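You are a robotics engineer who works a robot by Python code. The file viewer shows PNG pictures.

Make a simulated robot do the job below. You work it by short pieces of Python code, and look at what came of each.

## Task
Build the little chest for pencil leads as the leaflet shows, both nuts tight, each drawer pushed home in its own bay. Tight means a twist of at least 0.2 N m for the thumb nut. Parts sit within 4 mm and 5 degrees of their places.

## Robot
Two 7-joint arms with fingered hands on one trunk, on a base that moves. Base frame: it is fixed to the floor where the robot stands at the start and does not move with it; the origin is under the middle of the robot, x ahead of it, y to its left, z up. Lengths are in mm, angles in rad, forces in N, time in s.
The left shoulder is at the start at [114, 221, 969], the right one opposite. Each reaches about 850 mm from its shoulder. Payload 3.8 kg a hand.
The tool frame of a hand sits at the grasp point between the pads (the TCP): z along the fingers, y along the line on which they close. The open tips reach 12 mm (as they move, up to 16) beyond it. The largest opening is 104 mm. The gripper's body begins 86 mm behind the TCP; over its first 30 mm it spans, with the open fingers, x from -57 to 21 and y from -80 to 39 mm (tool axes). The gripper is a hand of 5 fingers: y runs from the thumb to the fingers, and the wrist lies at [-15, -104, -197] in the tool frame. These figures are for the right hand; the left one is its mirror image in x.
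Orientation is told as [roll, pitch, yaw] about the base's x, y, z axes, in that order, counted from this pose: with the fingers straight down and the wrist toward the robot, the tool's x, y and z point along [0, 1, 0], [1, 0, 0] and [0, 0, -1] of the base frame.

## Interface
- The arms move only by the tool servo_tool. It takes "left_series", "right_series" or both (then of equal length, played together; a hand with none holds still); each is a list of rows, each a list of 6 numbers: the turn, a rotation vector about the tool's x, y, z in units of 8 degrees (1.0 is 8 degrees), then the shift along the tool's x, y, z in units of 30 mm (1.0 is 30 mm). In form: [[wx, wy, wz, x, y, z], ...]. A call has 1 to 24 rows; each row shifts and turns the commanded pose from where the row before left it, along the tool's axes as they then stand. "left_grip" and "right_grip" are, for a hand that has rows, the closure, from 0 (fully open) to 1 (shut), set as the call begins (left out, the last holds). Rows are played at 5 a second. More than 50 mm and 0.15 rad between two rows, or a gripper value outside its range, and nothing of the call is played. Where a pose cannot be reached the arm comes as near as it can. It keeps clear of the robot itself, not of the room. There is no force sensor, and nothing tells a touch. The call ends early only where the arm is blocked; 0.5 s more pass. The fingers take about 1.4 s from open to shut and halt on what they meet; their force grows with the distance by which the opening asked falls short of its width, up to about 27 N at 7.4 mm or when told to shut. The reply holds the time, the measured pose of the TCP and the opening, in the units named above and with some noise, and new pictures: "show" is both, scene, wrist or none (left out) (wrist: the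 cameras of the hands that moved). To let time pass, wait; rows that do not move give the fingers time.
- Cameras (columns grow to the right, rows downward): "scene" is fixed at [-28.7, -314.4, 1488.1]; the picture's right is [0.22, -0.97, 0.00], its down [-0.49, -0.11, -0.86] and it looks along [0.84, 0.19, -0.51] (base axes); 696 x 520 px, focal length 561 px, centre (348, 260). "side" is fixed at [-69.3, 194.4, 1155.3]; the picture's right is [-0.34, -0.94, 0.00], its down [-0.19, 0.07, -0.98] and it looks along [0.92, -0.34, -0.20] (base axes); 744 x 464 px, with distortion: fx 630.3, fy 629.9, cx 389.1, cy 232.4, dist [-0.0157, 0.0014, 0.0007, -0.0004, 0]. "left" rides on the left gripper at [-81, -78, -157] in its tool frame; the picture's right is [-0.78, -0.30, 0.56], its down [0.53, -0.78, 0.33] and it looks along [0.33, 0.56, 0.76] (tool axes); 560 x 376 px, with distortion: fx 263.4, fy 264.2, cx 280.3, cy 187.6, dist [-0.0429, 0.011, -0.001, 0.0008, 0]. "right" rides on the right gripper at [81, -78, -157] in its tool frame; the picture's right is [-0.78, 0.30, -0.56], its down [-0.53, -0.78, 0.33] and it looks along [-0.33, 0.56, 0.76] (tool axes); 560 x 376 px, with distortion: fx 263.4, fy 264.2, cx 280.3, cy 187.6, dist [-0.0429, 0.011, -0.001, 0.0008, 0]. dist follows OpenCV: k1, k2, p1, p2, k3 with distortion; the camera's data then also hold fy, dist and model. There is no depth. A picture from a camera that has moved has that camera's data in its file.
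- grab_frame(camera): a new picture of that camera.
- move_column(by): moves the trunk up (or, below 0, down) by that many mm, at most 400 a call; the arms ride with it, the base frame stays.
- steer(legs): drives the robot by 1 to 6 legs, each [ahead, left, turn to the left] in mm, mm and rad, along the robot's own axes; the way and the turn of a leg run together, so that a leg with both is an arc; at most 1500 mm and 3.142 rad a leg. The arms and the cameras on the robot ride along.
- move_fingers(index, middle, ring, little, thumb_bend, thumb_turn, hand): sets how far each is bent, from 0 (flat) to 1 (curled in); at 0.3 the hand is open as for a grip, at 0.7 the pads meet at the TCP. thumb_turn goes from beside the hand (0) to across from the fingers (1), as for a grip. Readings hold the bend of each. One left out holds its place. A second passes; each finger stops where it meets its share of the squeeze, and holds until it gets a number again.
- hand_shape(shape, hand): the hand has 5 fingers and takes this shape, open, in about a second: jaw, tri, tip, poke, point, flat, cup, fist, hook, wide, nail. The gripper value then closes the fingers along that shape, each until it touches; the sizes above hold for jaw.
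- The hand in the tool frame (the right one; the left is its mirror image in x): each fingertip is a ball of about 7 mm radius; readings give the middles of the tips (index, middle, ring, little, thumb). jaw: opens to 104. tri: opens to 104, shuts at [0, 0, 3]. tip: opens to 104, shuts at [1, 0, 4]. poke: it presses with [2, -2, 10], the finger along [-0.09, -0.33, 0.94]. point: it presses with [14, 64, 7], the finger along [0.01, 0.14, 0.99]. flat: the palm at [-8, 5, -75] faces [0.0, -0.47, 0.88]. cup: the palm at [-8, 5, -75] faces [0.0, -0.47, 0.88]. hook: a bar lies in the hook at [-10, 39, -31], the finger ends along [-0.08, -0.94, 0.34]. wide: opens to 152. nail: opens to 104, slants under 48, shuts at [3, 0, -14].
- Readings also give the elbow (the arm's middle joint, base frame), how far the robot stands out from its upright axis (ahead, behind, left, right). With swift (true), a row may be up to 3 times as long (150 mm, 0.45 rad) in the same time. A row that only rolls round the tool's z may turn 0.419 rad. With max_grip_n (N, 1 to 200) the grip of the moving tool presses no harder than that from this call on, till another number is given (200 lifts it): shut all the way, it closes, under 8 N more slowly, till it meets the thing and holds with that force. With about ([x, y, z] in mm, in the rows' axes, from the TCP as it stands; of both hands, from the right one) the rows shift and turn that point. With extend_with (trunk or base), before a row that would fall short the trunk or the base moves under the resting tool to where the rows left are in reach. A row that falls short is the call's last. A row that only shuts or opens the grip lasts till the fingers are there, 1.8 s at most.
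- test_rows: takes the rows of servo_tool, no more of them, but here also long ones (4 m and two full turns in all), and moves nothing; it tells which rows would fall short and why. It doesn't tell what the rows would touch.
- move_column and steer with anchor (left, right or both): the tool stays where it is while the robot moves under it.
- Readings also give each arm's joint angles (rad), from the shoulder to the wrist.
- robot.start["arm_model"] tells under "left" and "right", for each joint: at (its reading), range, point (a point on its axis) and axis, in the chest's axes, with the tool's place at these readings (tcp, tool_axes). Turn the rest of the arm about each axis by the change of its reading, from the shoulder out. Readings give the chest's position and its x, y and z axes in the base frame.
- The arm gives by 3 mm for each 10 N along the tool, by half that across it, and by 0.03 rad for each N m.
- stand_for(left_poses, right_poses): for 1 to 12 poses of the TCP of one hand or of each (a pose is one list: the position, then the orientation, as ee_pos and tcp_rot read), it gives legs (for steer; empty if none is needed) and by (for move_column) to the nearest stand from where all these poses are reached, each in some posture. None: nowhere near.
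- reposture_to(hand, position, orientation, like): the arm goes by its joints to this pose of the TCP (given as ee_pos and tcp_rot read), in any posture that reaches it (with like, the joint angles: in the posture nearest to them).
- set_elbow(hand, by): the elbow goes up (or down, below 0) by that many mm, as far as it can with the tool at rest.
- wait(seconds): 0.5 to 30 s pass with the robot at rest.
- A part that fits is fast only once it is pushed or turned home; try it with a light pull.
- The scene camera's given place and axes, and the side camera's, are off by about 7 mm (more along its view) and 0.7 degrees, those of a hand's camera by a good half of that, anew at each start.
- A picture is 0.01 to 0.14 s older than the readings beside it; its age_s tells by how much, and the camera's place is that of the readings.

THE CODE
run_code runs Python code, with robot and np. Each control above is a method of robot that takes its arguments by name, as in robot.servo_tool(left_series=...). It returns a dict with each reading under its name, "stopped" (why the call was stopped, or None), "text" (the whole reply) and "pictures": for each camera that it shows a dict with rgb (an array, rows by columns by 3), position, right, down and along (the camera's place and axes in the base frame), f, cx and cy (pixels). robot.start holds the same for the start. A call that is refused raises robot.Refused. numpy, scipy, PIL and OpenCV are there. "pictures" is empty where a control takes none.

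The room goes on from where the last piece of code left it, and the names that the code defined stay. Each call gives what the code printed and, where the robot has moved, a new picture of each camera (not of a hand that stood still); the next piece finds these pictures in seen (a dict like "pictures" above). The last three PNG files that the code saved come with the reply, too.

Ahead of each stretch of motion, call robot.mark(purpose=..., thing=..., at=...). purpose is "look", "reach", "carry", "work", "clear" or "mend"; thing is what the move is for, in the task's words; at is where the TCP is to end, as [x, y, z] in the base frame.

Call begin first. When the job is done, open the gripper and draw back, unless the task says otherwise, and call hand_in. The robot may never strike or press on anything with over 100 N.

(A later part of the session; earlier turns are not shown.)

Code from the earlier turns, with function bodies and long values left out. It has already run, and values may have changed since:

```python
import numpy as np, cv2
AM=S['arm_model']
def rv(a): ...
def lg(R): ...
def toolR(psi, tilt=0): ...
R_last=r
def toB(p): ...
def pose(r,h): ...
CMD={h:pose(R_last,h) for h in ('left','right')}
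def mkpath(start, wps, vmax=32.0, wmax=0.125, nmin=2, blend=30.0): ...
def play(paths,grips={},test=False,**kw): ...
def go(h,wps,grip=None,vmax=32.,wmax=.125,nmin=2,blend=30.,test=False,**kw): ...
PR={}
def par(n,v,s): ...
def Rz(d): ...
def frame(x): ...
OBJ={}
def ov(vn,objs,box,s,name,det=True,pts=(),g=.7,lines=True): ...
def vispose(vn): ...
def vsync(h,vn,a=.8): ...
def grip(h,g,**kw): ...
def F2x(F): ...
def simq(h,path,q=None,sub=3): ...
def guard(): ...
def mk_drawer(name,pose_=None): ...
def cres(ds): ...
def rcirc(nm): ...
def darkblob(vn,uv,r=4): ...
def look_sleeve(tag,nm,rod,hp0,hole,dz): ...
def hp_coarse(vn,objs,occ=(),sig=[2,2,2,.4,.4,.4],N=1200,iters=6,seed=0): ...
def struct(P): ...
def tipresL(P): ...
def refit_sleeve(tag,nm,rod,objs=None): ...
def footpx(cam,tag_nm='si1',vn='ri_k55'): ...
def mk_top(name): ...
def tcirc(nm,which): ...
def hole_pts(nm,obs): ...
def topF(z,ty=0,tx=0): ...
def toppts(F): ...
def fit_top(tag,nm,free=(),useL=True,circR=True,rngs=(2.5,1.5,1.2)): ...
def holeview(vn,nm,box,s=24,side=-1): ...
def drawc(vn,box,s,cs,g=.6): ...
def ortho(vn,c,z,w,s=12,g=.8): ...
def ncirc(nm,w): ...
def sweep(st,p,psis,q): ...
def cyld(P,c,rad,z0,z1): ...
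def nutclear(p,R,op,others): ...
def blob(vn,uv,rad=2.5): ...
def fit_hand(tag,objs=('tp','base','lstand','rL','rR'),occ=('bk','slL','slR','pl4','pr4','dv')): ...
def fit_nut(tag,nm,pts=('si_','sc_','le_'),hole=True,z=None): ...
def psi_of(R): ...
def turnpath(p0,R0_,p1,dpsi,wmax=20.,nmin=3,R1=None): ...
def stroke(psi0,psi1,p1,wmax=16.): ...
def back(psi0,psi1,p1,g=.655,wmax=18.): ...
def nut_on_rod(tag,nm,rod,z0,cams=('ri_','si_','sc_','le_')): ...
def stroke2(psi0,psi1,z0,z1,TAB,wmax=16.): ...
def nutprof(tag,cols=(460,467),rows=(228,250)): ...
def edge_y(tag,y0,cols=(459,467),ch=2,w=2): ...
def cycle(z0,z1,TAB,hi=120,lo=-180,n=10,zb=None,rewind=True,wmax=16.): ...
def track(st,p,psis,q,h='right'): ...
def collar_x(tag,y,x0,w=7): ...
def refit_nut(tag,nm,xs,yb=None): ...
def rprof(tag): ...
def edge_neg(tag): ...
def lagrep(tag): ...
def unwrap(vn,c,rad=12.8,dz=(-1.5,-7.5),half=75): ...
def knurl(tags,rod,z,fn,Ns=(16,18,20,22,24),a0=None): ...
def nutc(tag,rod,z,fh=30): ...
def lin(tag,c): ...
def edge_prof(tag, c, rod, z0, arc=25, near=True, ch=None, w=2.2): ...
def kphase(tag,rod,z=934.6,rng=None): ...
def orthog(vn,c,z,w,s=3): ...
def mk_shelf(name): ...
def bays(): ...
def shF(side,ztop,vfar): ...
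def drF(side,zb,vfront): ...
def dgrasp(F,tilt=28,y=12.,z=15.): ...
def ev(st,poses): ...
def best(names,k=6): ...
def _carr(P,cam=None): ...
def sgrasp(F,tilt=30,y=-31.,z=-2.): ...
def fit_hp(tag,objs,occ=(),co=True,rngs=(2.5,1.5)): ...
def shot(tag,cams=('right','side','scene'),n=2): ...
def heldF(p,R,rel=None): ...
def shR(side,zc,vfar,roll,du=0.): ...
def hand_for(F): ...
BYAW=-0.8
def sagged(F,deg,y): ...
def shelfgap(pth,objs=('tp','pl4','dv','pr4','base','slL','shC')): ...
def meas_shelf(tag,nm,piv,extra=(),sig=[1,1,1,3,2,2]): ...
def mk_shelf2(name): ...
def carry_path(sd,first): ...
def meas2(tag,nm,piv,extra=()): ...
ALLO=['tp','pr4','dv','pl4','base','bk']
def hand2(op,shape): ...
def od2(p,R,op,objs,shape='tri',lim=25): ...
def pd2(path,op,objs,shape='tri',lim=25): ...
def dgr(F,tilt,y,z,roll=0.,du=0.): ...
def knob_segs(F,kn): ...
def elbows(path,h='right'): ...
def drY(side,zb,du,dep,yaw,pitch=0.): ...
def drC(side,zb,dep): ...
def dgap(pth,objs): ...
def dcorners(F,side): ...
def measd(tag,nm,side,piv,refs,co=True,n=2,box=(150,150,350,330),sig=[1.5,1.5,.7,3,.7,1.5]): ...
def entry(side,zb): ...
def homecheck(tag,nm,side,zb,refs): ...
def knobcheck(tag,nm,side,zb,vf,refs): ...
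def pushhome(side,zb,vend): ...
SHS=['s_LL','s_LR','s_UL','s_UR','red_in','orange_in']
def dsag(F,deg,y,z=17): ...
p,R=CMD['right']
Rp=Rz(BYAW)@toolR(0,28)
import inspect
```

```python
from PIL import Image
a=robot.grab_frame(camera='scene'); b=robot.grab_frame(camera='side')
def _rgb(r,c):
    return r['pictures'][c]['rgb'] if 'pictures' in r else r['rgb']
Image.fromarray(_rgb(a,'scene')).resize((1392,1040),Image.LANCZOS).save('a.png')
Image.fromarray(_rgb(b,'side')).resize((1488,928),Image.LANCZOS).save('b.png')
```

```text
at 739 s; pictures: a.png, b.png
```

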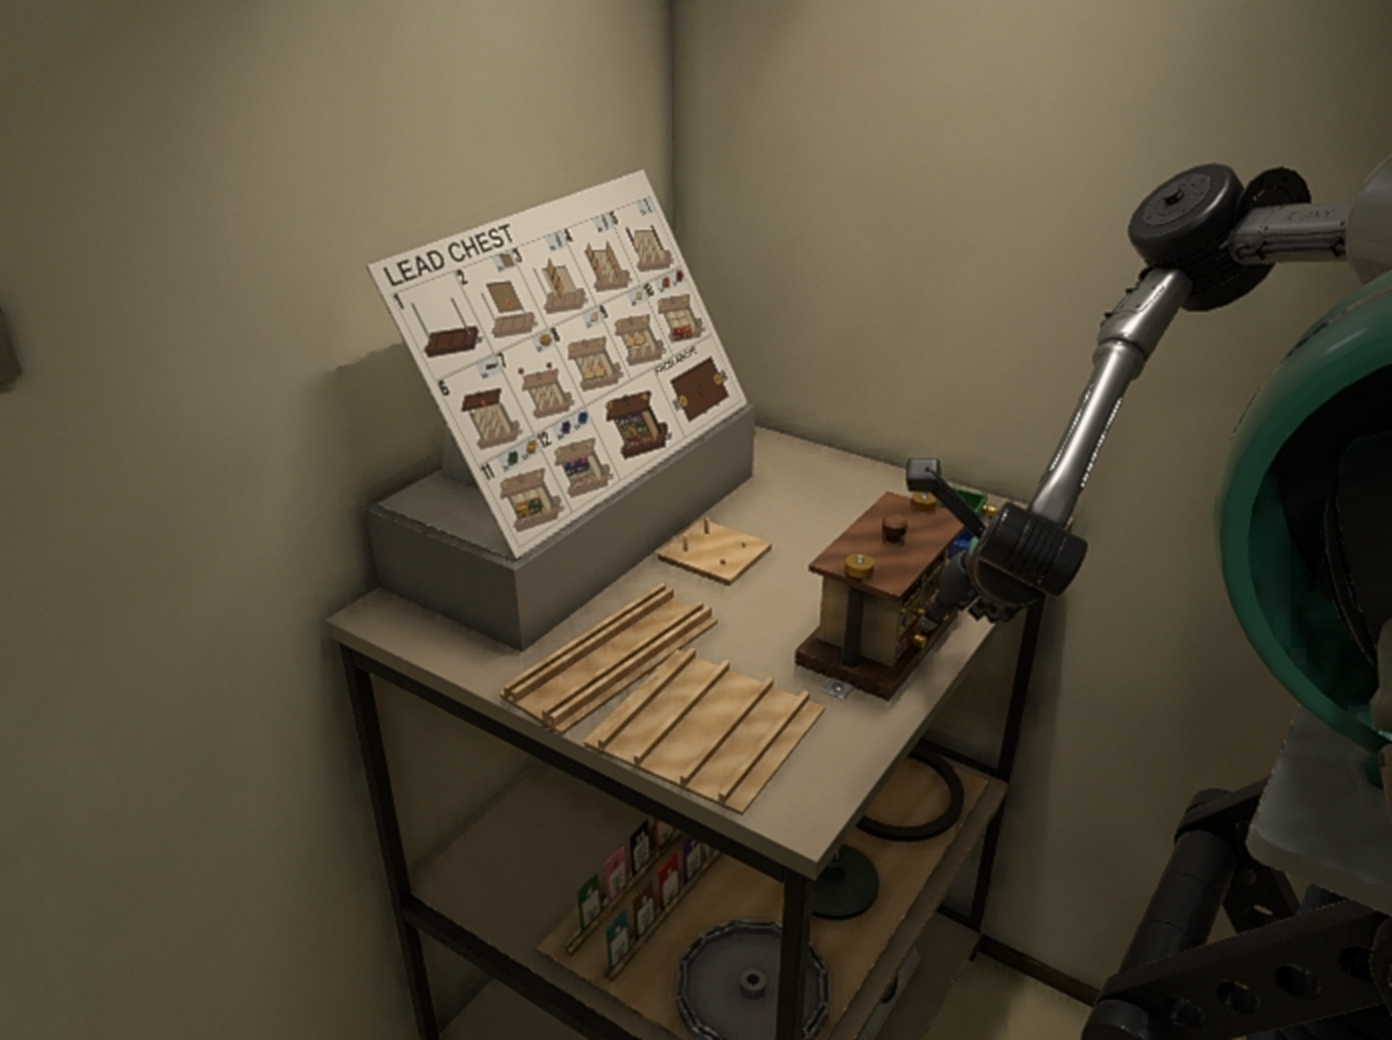

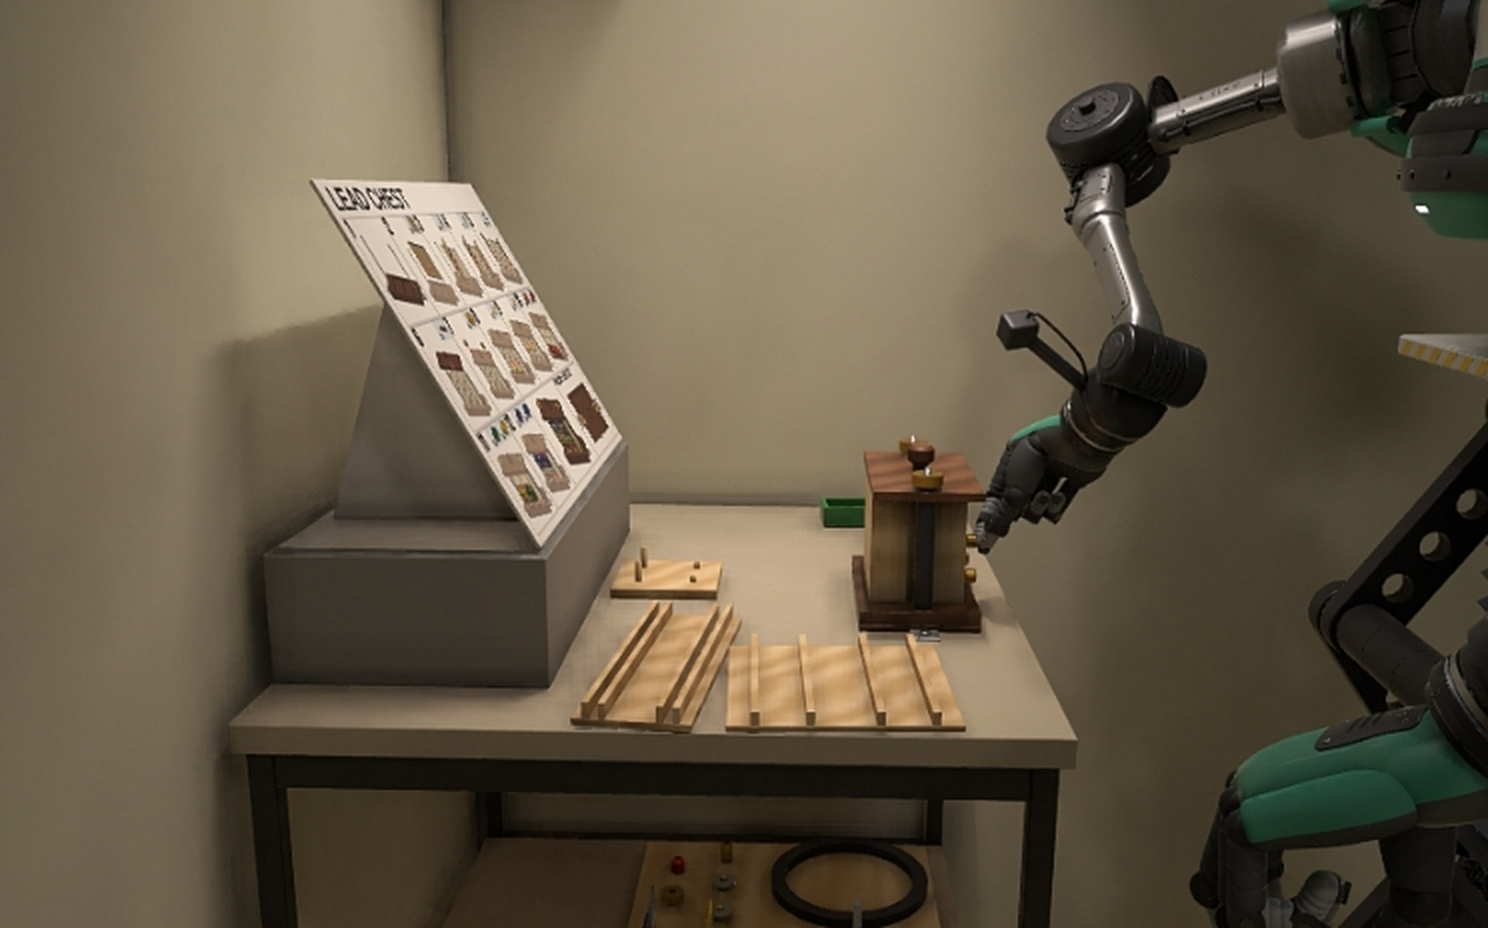

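```python
guard()
PR['yellow_in'][1]=42.5
if 'yellow_in' not in SHS: SHS.append('yellow_in')
p,R=CMD['right']
g=dgr(frame(PR['green']),28,20,15.5)
hov=(g[0]+[0,0,20],g[1])
print(g[0])
s1=(p+[10,-27,6],R)
pthA=mkpath(CMD['right'],[s1],vmax=16)
pthB=mkpath(s1,[(np.array([400,-14,880.]),R),(np.array([520,40,875.]),g[1]),(hov[0]+[-3,-8,14],g[1]),hov],vmax=36,blend=35)
print(len(pthA),len(pthB))
print(pd2(pthA,3,ALLO+['blue','green'],'tip'))
print(pd2(pthB,55,ALLO+['blue','green'],'tip'))
print(od2(*g,55,ALLO+['blue','green'],'tip'))
play({'right':pthA+pthB},test=True)
print(elbows(pthA+pthB)[::3])
```

```text
[569.47 100.31 820.2 ]
3 12
{'tp': (25.0, 0), 'dv': (17.9, 0)}
{'blue': (18.1, 11), 'green': (11.5, 11)}
{'blue': 12.4, 'green': 5.4, 'table': 9.3}
every row is in reach
right fingertips at the last pose, as now bent (base frame): [[1182.0, -373.0, 837.0], [1162.0, -401.0, 877.0], [1153.0, -417.0, 877.0], [1149.0, -429.0, 878.0], [1164.0, -369.0, 837.0]]
[(array([ 452., -111., 1206.]), 474, 0.23), (array([ 472., -125., 1213.]), 495, 0.23), (array([ 537., -189., 1247.]), 550, 0.12), (array([ 566., -249., 1265.]), 571, 0.03), (array([ 561., -234., 1265.]), 567, 0.09)]
at 739 s; pictures: scene, side
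```

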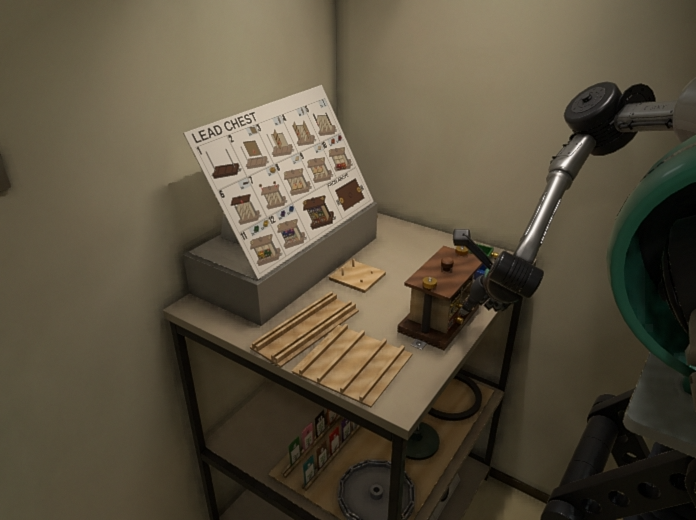

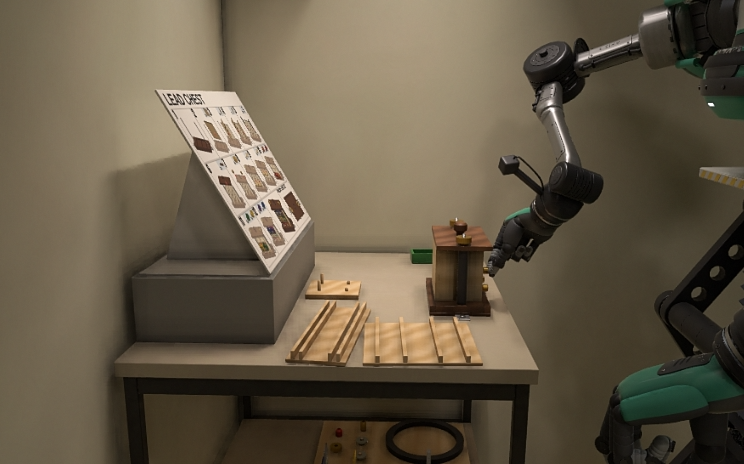

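```python
guard()
robot.mark(purpose='clear',thing='yellow drawer',at=toB(s1[0]))
play({'right':pthA})
robot.mark(purpose='reach',thing='green drawer',at=toB(g[0]))
play({'right':pthB},{'right':.45})
shot('k177')
pv,Rv=fit_hp('k177',['green','blue'],[])
ov('ri_k177',['green','blue','base','tp','pr4'],(100,100,460,360),3,'a.png',g=.6)
```

```text
right t 739.5 pos [283.23  -5.13 872.8 ] err [-0.67 -1.13  0.5 ] rot err deg [0.07 0.08 0.12] w 3.0 q [1.326, 0.675, -2.154, 2.119, -2.557, 1.803, 0.29] elbow [ 462.73 -116.   1206.6 ] chest [  65.88 -370.38 1288.6 ]  
right t 742.4 pos [569.7  102.72 839.  ] err [ 0.23  2.41 -1.2 ] rot err deg [ 0.14  0.12 -0.07] w 54.8 q [1.365, 1.189, -2.15, 1.621, -2.768, 0.96, -0.297] elbow [ 556.6  -227.16 1241.3 ] chest [  65.85 -369.43 1291.1 ]  
hp coarse [-0.78 -0.88  1.88  0.08  0.05 -0.  ] 101.0 from 90.3
hp_ri_k177 [-0.86 -0.74  1.18  0.22  0.03  0.14] +- [0.08 0.08 0.26 0.14 0.14 0.06]
   ri_k177 282 0.96
vis [568.79 101.85 840.13] d [-0.69  1.54 -0.07] rot [0.36 0.1  0.07]
at 743 s; pictures: scene, right, side, a.png
```

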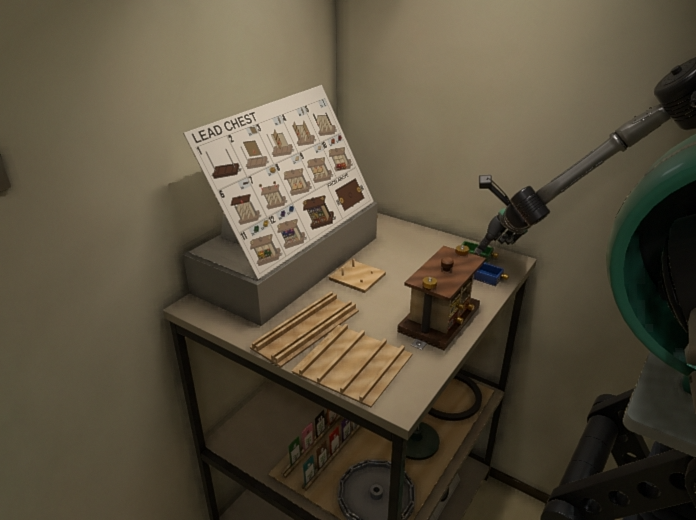

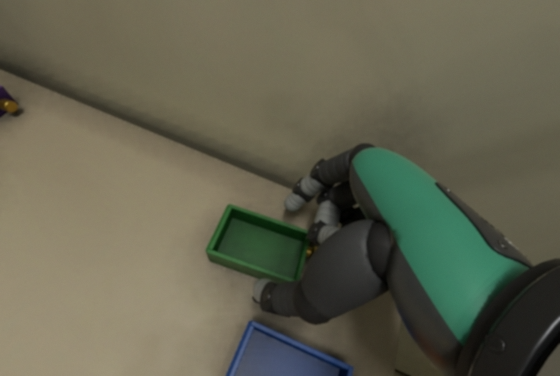

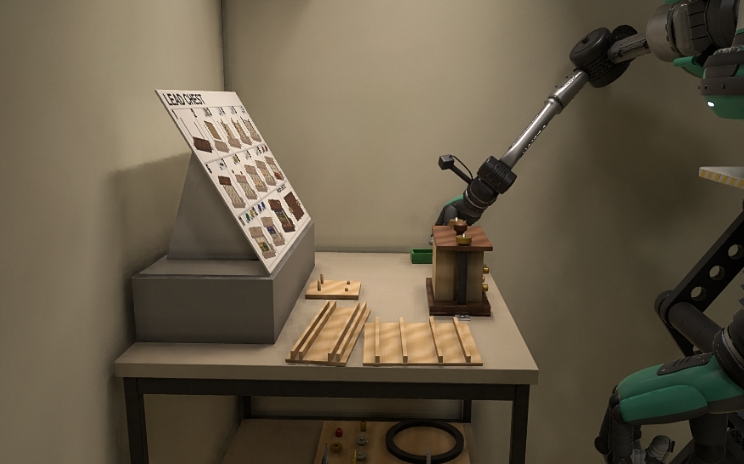

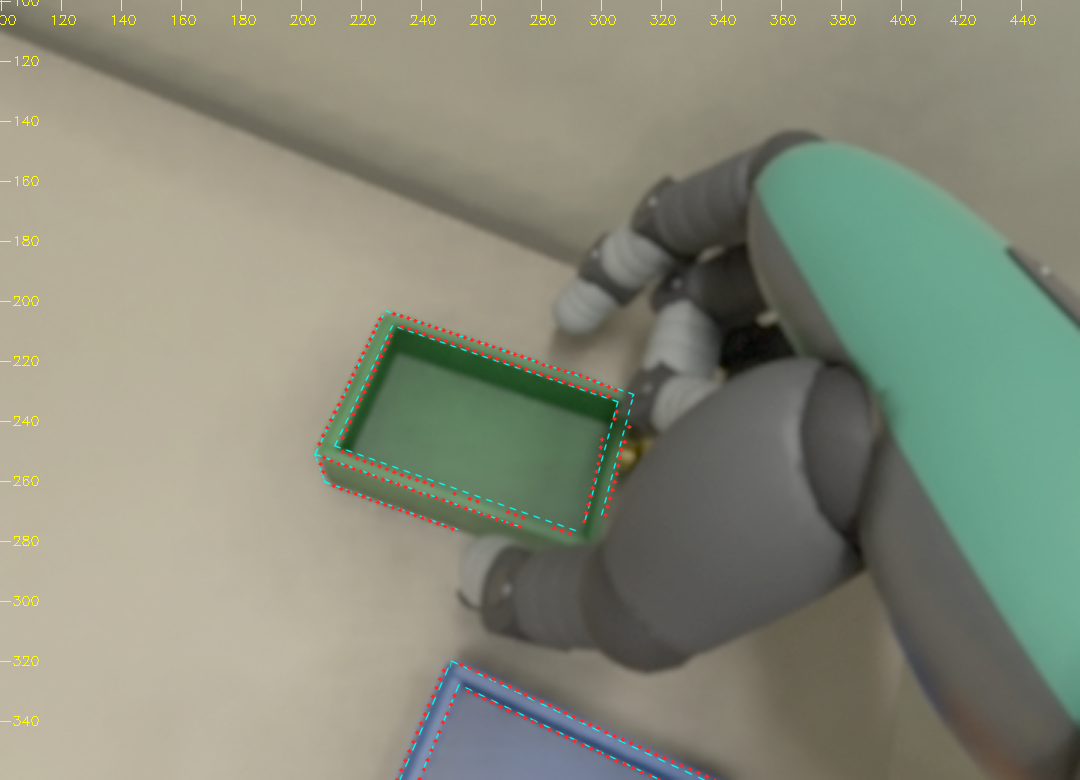

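```python
guard()
vsync('right','ri_k177',.8)
go('right',[g],vmax=10)
grip('right',1.0,max_grip_n=16)
k=shot('k178')
OBJ['d1']=mk_drawer('d1'); par('d1',PR['green'].copy(),[2,2,.05,.05,.05,2])
pv,Rv=fit_hp('k178',['green','blue'],[],co=True)
ov('ri_k178',['green','blue','base','tp','pr4'],(130,140,400,370),4,'a.png',g=.6)
```

```text
right t 744.2 pos [568.53 101.85 819.9 ] err [-0.94  1.55 -0.3 ] rot err deg [-0.35 -0.2  -0.01] w 54.8 q [1.318, 1.145, -2.152, 1.567, -2.784, 0.944, -0.257] elbow [ 550.85 -219.49 1233.1 ] chest [  65.78 -369.25 1291.  ]  
grip 38.9 [  0.5  25.6   4.1  -9.   -4.5 -53.1   0.1 -26.9   3.2] 
hp coarse [ 0.65 -0.72  1.32  0.08  0.03 -0.44] 111.9 from 90.8
hp_ri_k178 [ 0.81 -0.61  0.46  0.22 -0.06 -0.57] +- [0.07 0.06 0.23 0.14 0.14 0.05]
   ri_k178 279 0.92
vis [569.6  101.13 820.76] d [0.13 0.82 0.56] rot [-0.13 -0.26 -0.64]
at 747 s; pictures: scene, right, side, a.png
```

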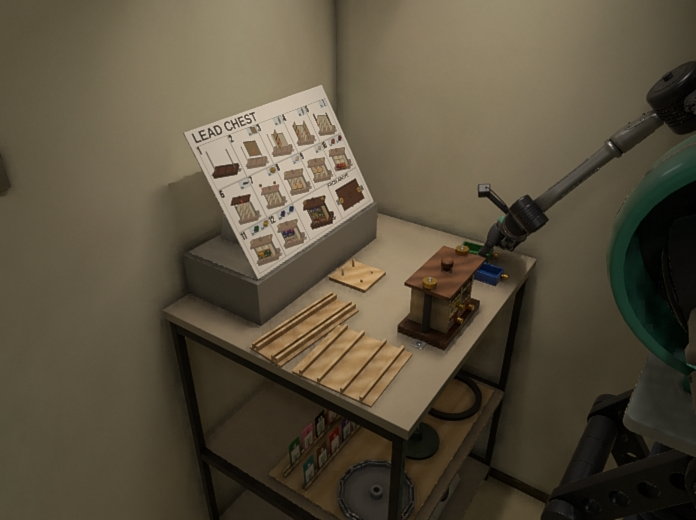

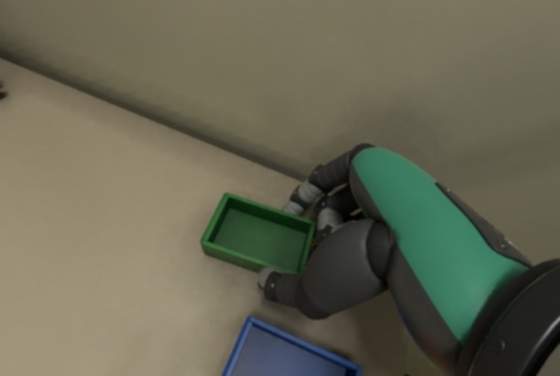

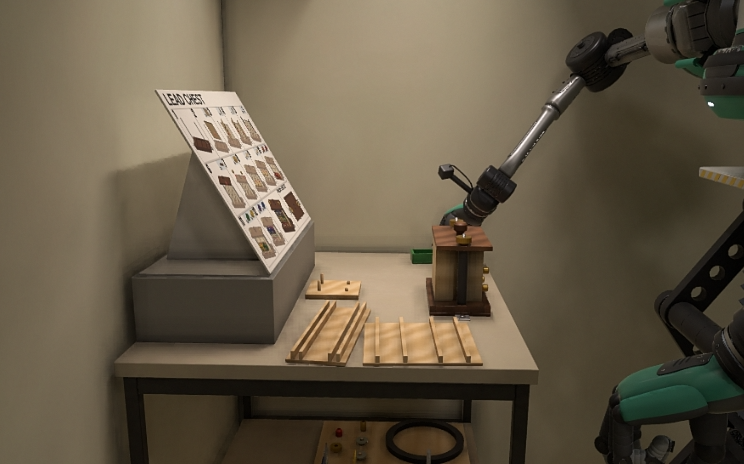

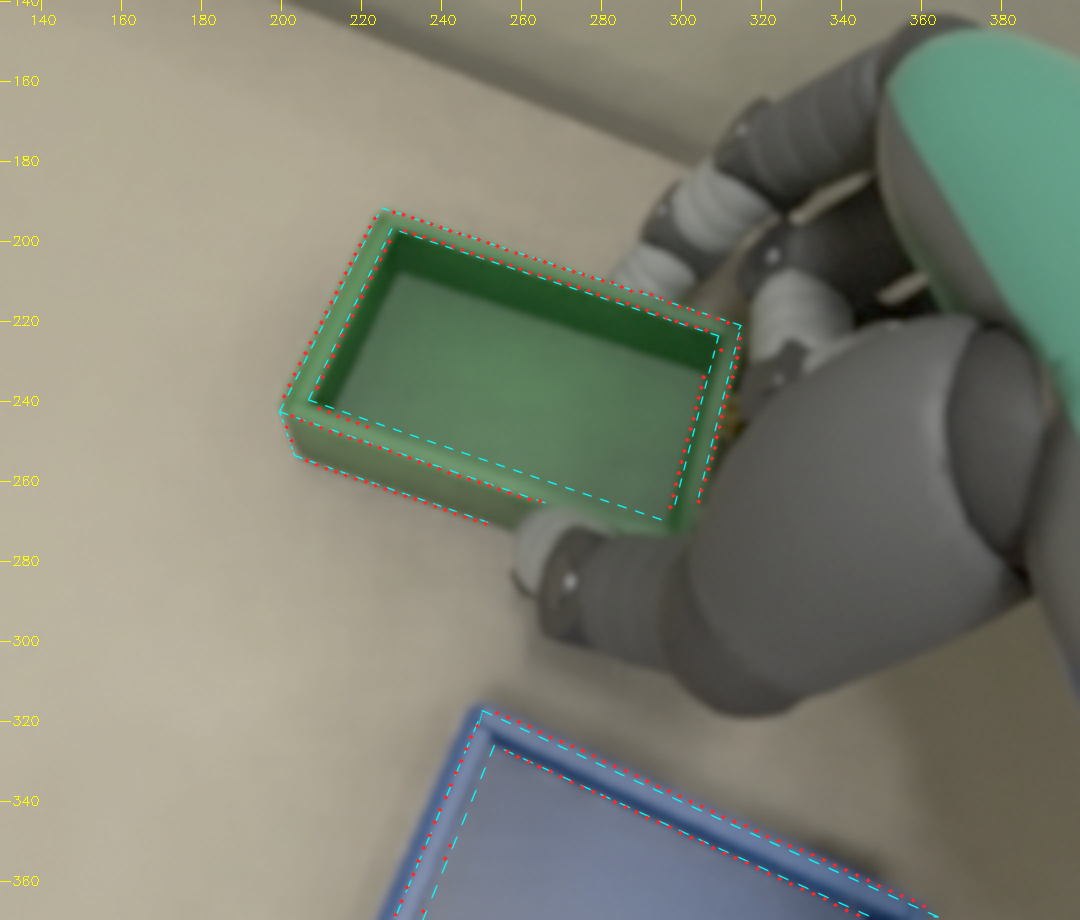

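```python
guard()
pv,Rv=fit_hp('k178',['green'],[],co=False)
F=frame(PR['green'])
REL=(Rv.T@(F[0]-pv),Rv.T@F[1]); print(REL[0],np.degrees(lg(REL[1].T@(g[1].T@F[1]))))
print('tips',(((pv+k178['tips']['right'][[0,4]]@Rv.T)-F[0])@F[1]).ravel())
F2=dsag(F,1.5,20); REL=(Rv.T@(F2[0]-pv),Rv.T@F2[1])
zb=851.2; side=1
tgt=hand_for(drY(side,zb+2.3,-2,-6,7)); print(tgt[0])
p,R=CMD['right']
pth=mkpath(CMD['right'],[(p+[0,-2,32],R),(np.array([520,20,874.]),R),(np.array([450,-38,874.]),tgt[1]),(np.array([350,-42,872.]),tgt[1]),(tgt[0]+[2,-14,0],tgt[1]),tgt],vmax=30,blend=25)
print(len(pth),dgap(pth,ALLO+['blue']))
print(pd2(pth,39,ALLO+['blue'],'tip'))
play({'right':pth},test=True)
print(elbows(pth)[::3])
```

```text
hp_ri_k178 [ 1.92  0.05 -1.37  0.04  0.15 -0.14] +- [0.12 0.08 0.27 0.14 0.14 0.12]
   ri_k178 214 0.81
vis [570.71 101.79 818.93] d [ 1.24  1.48 -1.28] rot [-0.31 -0.06 -0.21]
[-25.53  -1.28   6.26] [-0.31 -0.03 -0.21]
tips [ 26.96  21.95  14.02 -25.54  21.37  14.6 ]
[322.87 -20.01 870.9 ]
14 {'tp': (39.4, 13), 'pr4': (6.3, 13), 'dv': (11.9, 13), 'base': (34.7, 13), 'blue': (21.2, 2)}
{'blue': (22.7, 0), 'table': (22.5, 0)}
right hand would fall short: row 6, 7 (row 6: joint 3, 5 at its end (1 is at the shoulder); short by 20.0 mm and 0.017 rad; another posture of the arm reaches the last pose; with extend_with the robot looks for a place from which the rows are in reach)
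right fingertips at the last pose, as now bent (base frame): [[926.0, -406.0, 867.0], [888.0, -436.0, 918.0], [882.0, -452.0, 916.0], [879.0, -465.0, 915.0], [874.0, -394.0, 868.0]]
[(array([ 554., -225., 1240.]), 558, 0.08), (array([ 572., -272., 1257.]), 573, 0.0), (array([ 573., -270., 1271.]), 576, 0.0), (array([ 542., -193., 1263.]), 562, 0.0), (array([ 492., -134., 1238.]), 527, 0.13)]
at 747 s; pictures: scene, side
```

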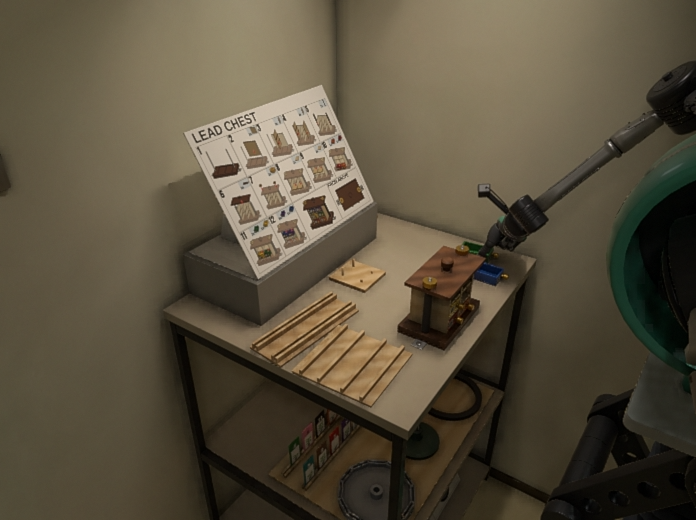

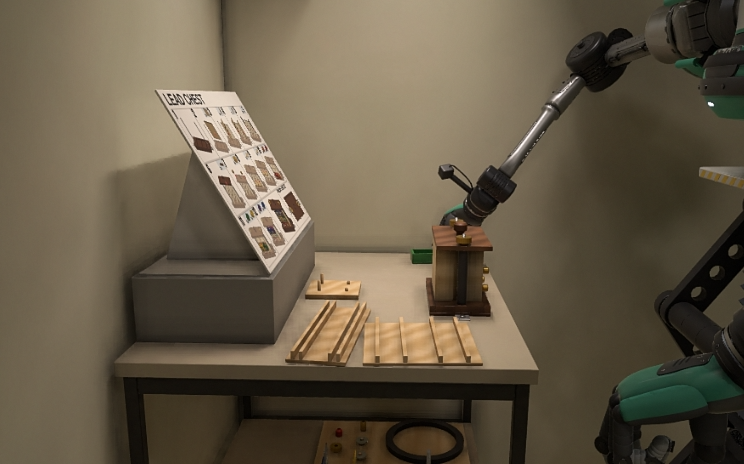

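```python
guard()
best=[]
for yw in (-10,-5,0):
  for mid in ([500,45,868],[490,30,866]):
    Rm=Rz(yw-4.2)@R
    pth=mkpath(CMD['right'],[(p+[-2,-1,34],R),(np.array(mid,float),Rm),(np.array([415,-32,870.]),Rm),(np.array([350,-40,871.]),Rz(-3)@tgt[1]),(tgt[0]+[2,-13,0],tgt[1]),tgt],vmax=30,blend=25)
    e=elbows(pth); Q=simq('right',pth)
    print(yw,mid,len(pth),min(x[2] for x in e),max(x[1] for x in e),Q[:,7:].max(0).round(2),dgap(pth,ALLO+['blue']))
```

```text
-10 [500, 45, 868] 14 0.0 562 [0.] {'tp': (39.4, 13), 'pr4': (6.3, 13), 'dv': (11.9, 13), 'base': (34.6, 9), 'blue': (18.4, 2)}
-10 [490, 30, 866] 13 0.0 563 [0.] {'tp': (39.4, 12), 'pr4': (6.3, 12), 'dv': (11.9, 12), 'base': (34.7, 8), 'blue': (16.7, 2)}
-5 [500, 45, 868] 14 0.0 563 [0.] {'tp': (39.4, 13), 'pr4': (6.3, 13), 'dv': (11.9, 13), 'base': (34.7, 13), 'blue': (18.1, 2)}
-5 [490, 30, 866] 13 0.0 564 [0.] {'tp': (39.4, 12), 'pr4': (6.3, 12), 'dv': (11.9, 12), 'base': (34.4, 8), 'blue': (16.5, 2)}
0 [500, 45, 868] 14 0.0 566 [0.] {'tp': (39.4, 13), 'pr4': (6.3, 13), 'dv': (11.9, 13), 'base': (34.7, 13), 'blue': (17.9, 2)}
0 [490, 30, 866] 13 0.0 567 [0.] {'tp': (39.4, 12), 'pr4': (6.3, 12), 'dv': (11.9, 12), 'base': (34.6, 8), 'blue': (16.5, 2)}
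at 747 s; pictures: none, as the robot has not moved
```

```python
guard()
print(AM['right']['lo'],AM['right']['hi'],R_last['right_joint angles'])
for yw in (-10,-5,0,6):
    mid=[500,45,866]
    Rm=Rz(yw-4.2)@R
    pth=mkpath(CMD['right'],[(p+[-2,-1,36],R),(np.array(mid,float),Rm),(np.array([415,-32,866.]),Rm),(np.array([350,-40,871.]),Rz(-3)@tgt[1]),(tgt[0]+[2,-13,0],tgt[1]),tgt],vmax=30,blend=25)
    print(yw); play({'right':pth},test=True)
    print(simq('right',pth)[4:10,:7].round(2))
```

```text
[-1.15 -0.4  -2.57  0.03 -2.86 -2.01 -3.  ] [2.97 2.57 2.57 2.51 2.86 2.01 3.  ] [1.318, 1.145, -2.15, 1.567, -2.782, 0.944, -0.257]
-10
every row is in reach
right fingertips at the last pose, as now bent (base frame): [[926.0, -406.0, 867.0], [888.0, -436.0, 918.0], [882.0, -452.0, 915.0], [879.0, -465.0, 915.0], [874.0, -393.0, 868.0]]
[[ 1.36  1.19 -2.12  1.93 -2.7   1.38 -0.08]
 [ 1.34  1.18 -2.12  2.   -2.7   1.46 -0.01]
 [ 1.32  1.17 -2.13  2.06 -2.72  1.52  0.04]
 [ 1.3   1.15 -2.14  2.12 -2.73  1.59  0.1 ]
 [ 1.28  1.12 -2.15  2.18 -2.75  1.65  0.15]
 [ 1.26  1.08 -2.16  2.22 -2.79  1.69  0.17]]
-5
every row is in reach
right fingertips at the last pose, as now bent (base frame): [[926.0, -406.0, 867.0], [888.0, -436.0, 918.0], [882.0, -452.0, 916.0], [879.0, -465.0, 915.0], [874.0, -393.0, 868.0]]
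[[ 1.36  1.23 -2.13  1.95 -2.76  1.32 -0.13]
 [ 1.35  1.22 -2.14  2.02 -2.77  1.4  -0.07]
 [ 1.33  1.21 -2.15  2.09 -2.79  1.47 -0.01]
 [ 1.3   1.19 -2.16  2.15 -2.81  1.54  0.04]
 [ 1.28  1.16 -2.17  2.2  -2.83  1.6   0.1 ]
 [ 1.26  1.11 -2.18  2.24 -2.85  1.66  0.13]]
0
every row is in reach
right fingertips at the last pose, as now bent (base frame): [[926.0, -406.0, 868.0], [888.0, -436.0, 918.0], [882.0, -452.0, 916.0], [878.0, -465.0, 915.0], [874.0, -393.0, 868.0]]
[[ 1.37  1.27 -2.15  1.96 -2.82  1.27 -0.18]
 [ 1.35  1.26 -2.16  2.04 -2.84  1.34 -0.12]
 [ 1.33  1.25 -2.17  2.11 -2.86  1.41 -0.07]
 [ 1.39  1.21 -2.28  2.17 -2.86  1.47  0.01]
 [ 1.41  1.15 -2.34  2.22 -2.86  1.54  0.09]
 [ 1.38  1.09 -2.33  2.25 -2.86  1.61  0.15]]
6
right hand would fall short: row 8 (row 8: joint 3, 5 at its end (1 is at the shoulder); short by 19.0 mm and 0.017 rad; another posture of the arm reaches the last pose; with extend_with the robot looks for a place from which the rows are in reach)
right fingertips at the last pose, as now bent (base frame): [[926.0, -406.0, 867.0], [888.0, -436.0, 918.0], [882.0, -452.0, 916.0], [879.0, -465.0, 915.0], [874.0, -393.0, 868.0]]
[[ 1.43  1.3  -2.23  1.98 -2.86  1.19 -0.22]
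 [ 1.62  1.24 -2.47  2.05 -2.86  1.24 -0.1 ]
 [ 1.67  1.19 -2.57  2.12 -2.86  1.3  -0.01]
 [ 1.64  1.17 -2.57  2.19 -2.86  1.37  0.05]
 [ 1.6   1.11 -2.57  2.24 -2.86  1.45  0.12]
 [ 1.56  1.02 -2.55  2.27 -2.86  1.54  0.21]]
at 747 s; pictures: scene, side
```

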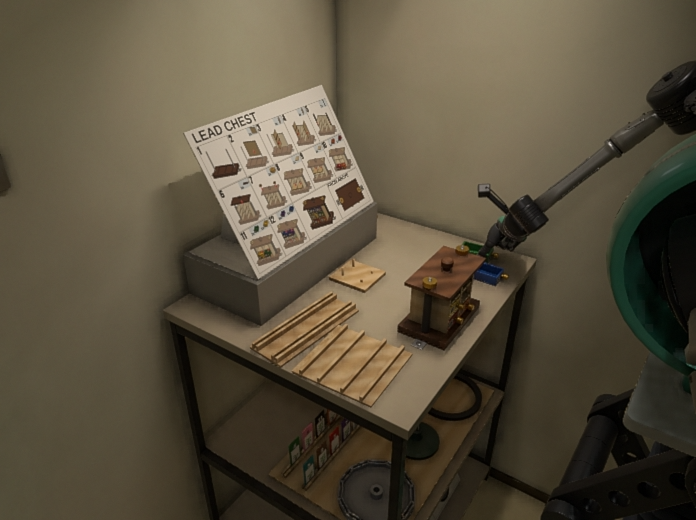

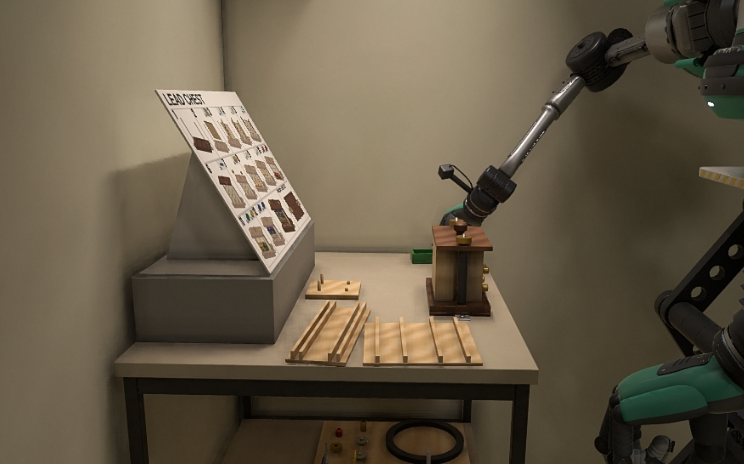

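```python
guard()
Rm=Rz(-5-4.2)@R
pth=mkpath(CMD['right'],[(p+[-2,-1,38],R),(np.array([500,45,868.]),Rm),(np.array([415,-32,868.]),Rm),(np.array([350,-40,871.]),Rz(-5)@tgt[1]),(tgt[0]+[2,-13,0],tgt[1]),tgt],vmax=28,blend=25)
print(dgap(pth,ALLO+['blue']))
robot.mark(purpose='carry',thing='green drawer',at=toB(tgt[0]))
play({'right':pth})
pv,Rv=measd('k179','d2',1,20,['blue'],sig=[1,1,.6,2,.3,1])
```

```text
{'tp': (39.4, 13), 'pr4': (6.3, 13), 'dv': (11.9, 13), 'base': (33.4, 9), 'blue': (21.2, 2)}
right t 749.9 pos [324.05 -22.65 871.  ] err [ 1.18 -2.64  0.1 ] rot err deg [-0.1   0.13  0.02] w 38.7 q [1.237, 0.923, -2.149, 2.234, -2.847, 1.731, 0.117] elbow [ 512.86 -170.7  1203.7 ] chest [  66.81 -369.72 1289.4 ]  
hp coarse [ 0.43  1.49  1.57 -0.4   0.03  0.01] 235.1 from 145.5
hp_ri_k179 [ 0.31  1.73  1.19 -0.33  0.04 -0.02] +- [0.09 0.07 0.14 0.06 0.05 0.05]
   ri_k179 431 0.48
vis [324.45 -21.15 872.29] d [ 1.58 -1.14  1.39] rot [-0.44  0.23  0.06]
pred [325.19 -40.99 855.04  -0.41   0.27   6.26]
coarse d2 [ 0.23 -0.23 -0.23  1.62  0.2   0.16] 95.6 from 92.9
d2 [326.17 -40.5  853.33   0.59   0.06   6.37] +- [0.2  0.17 0.33 0.46 0.23 0.24]
   ri_k179 190 0.73   si_k179 18 0.66   sc_k179 17 1.02
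tips [ 26.02  21.85  15.3  -26.47  22.47  16.77]
far corners (du,depth,z) Lbot [  2.16 -12.87 854.1 ] Ltop [  2.21 -13.09 876.2 ] Rbot [  0.3   -6.7  854.06] Rtop [  0.35  -6.93 876.16]
at 751 s; pictures: scene, right, side, a.png, b.png
```

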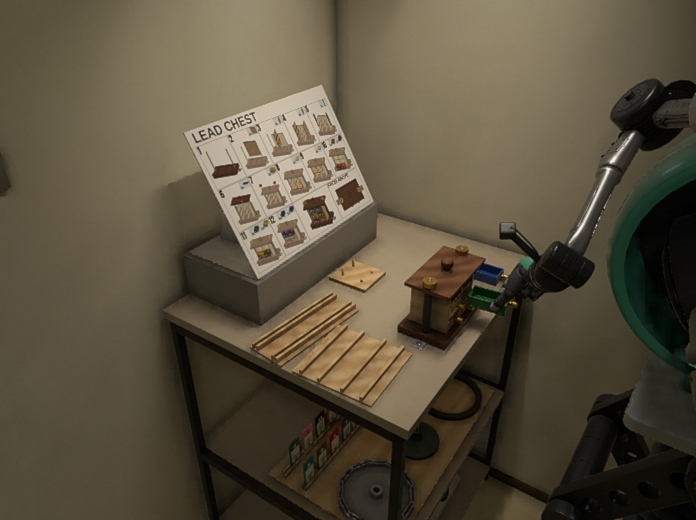

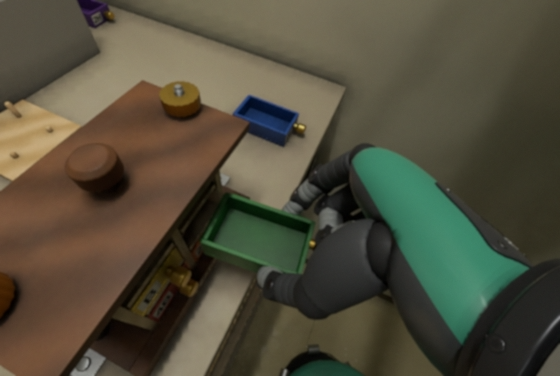

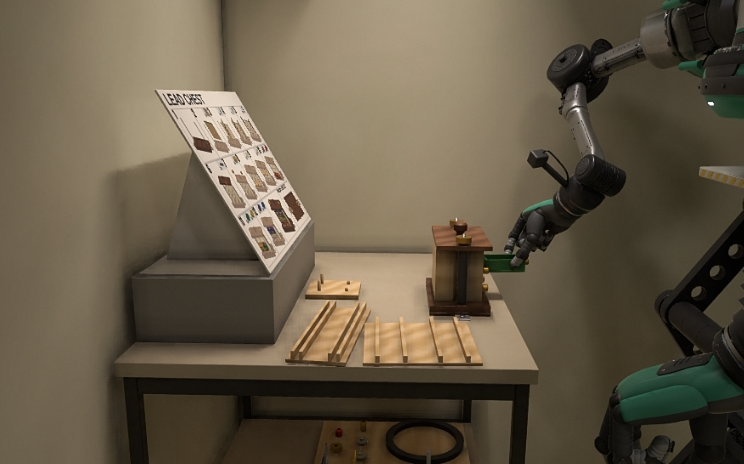

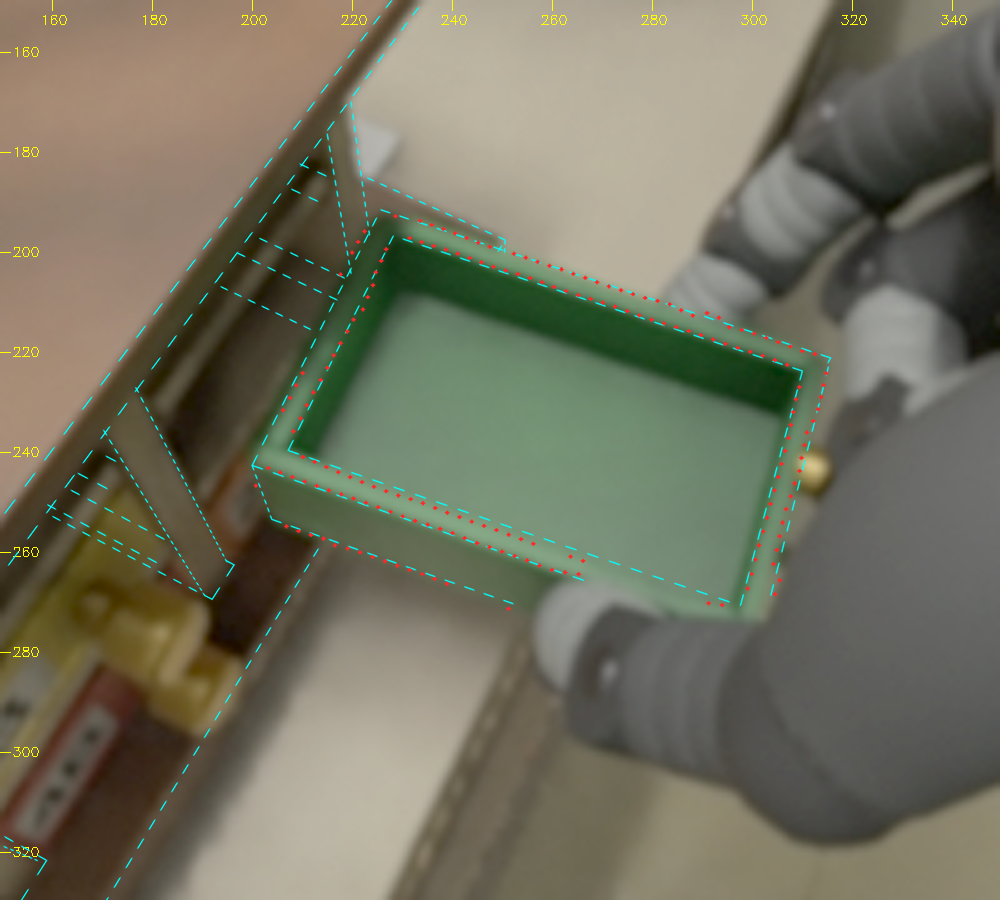

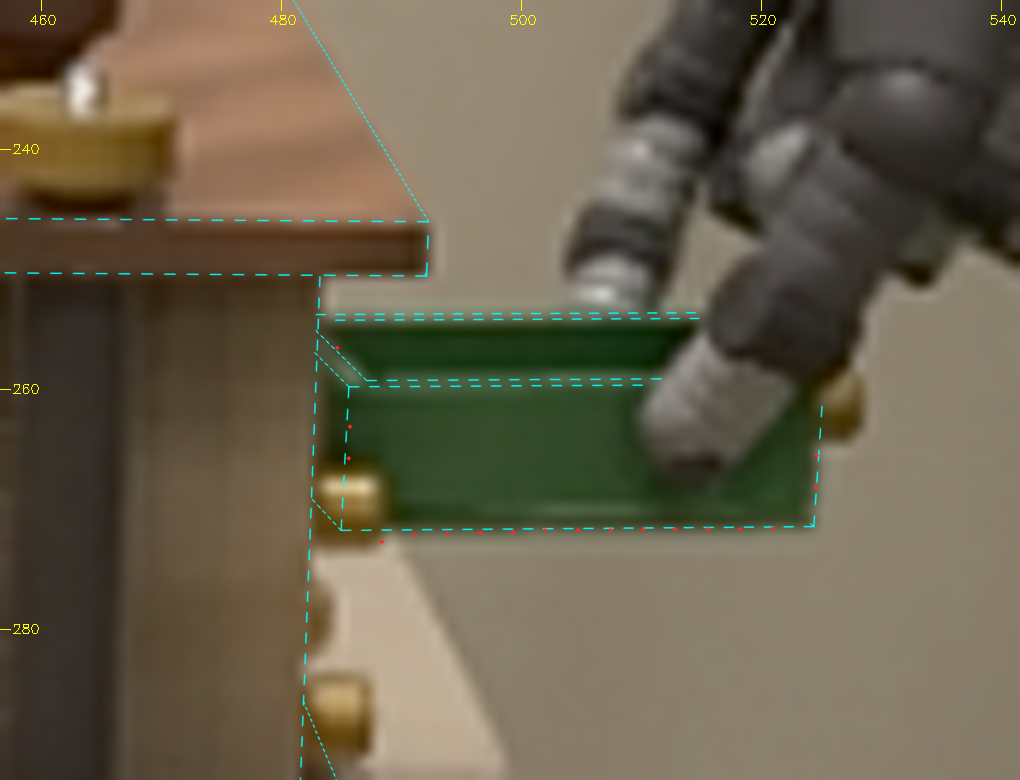

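```python
guard()
x=PR['d2'].copy(); x[0]-=.2; x[2]-=.1; x[3]=.4; x[4]=-.05
F=frame(x); REL=(Rv.T@(F[0]-pv),Rv.T@F[1])
vsync('right','ri_k179',1.)
pth=entry(1,853.1)
robot.mark(purpose='carry',thing='green drawer',at=toB(pth[-1][0]))
play({'right':pth})
pv,Rv=measd('k180','d2',1,20,['blue'],co=False,n=1,sig=[1,1,.6,2,.3,1])
```

```text
right t 753.2 pos [316.81   3.58 872.2 ] err [-1.75  1.09  0.18] rot err deg [ 0.16 -0.35  0.07] w 37.7 q [1.223, 0.838, -2.056, 2.135, -2.717, 1.772, 0.138] elbow [ 493.34 -153.34 1195.8 ] chest [  66.71 -369.75 1289.4 ]  
hp coarse [ 0.04 -1.12  0.24 -0.15  0.24 -0.02] 199.2 from 165.3
hp_ri_k180 [ 0.21 -0.82  0.07 -0.21  0.16  0.07] +- [0.13 0.08 0.16 0.07 0.06 0.05]
   ri_k180 329 0.38
vis [317.03   2.71 872.22] d [-1.53  0.22  0.2 ] rot [-0.03 -0.19  0.15]
pred [316.73 -16.84 853.3   -0.03  -0.18   0.85]
d2 [317.42 -17.12 852.71   0.02  -0.48   1.37] +- [0.23 0.21 0.32 0.57 0.23 0.3 ]
   ri_k180 118 0.79   si_k180 14 0.67   sc_k180 17 1.05
tips [ 25.85  21.85  15.87 -26.45  21.35  17.08]
far corners (du,depth,z) Lbot [ -0.74  12.82 852.54] Ltop [ -0.93  12.81 874.64] Rbot [ -2.29  15.15 852.91] Rtop [ -2.47  15.14 875.01]
at 754 s; pictures: scene, right, side, a.png, b.png
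```

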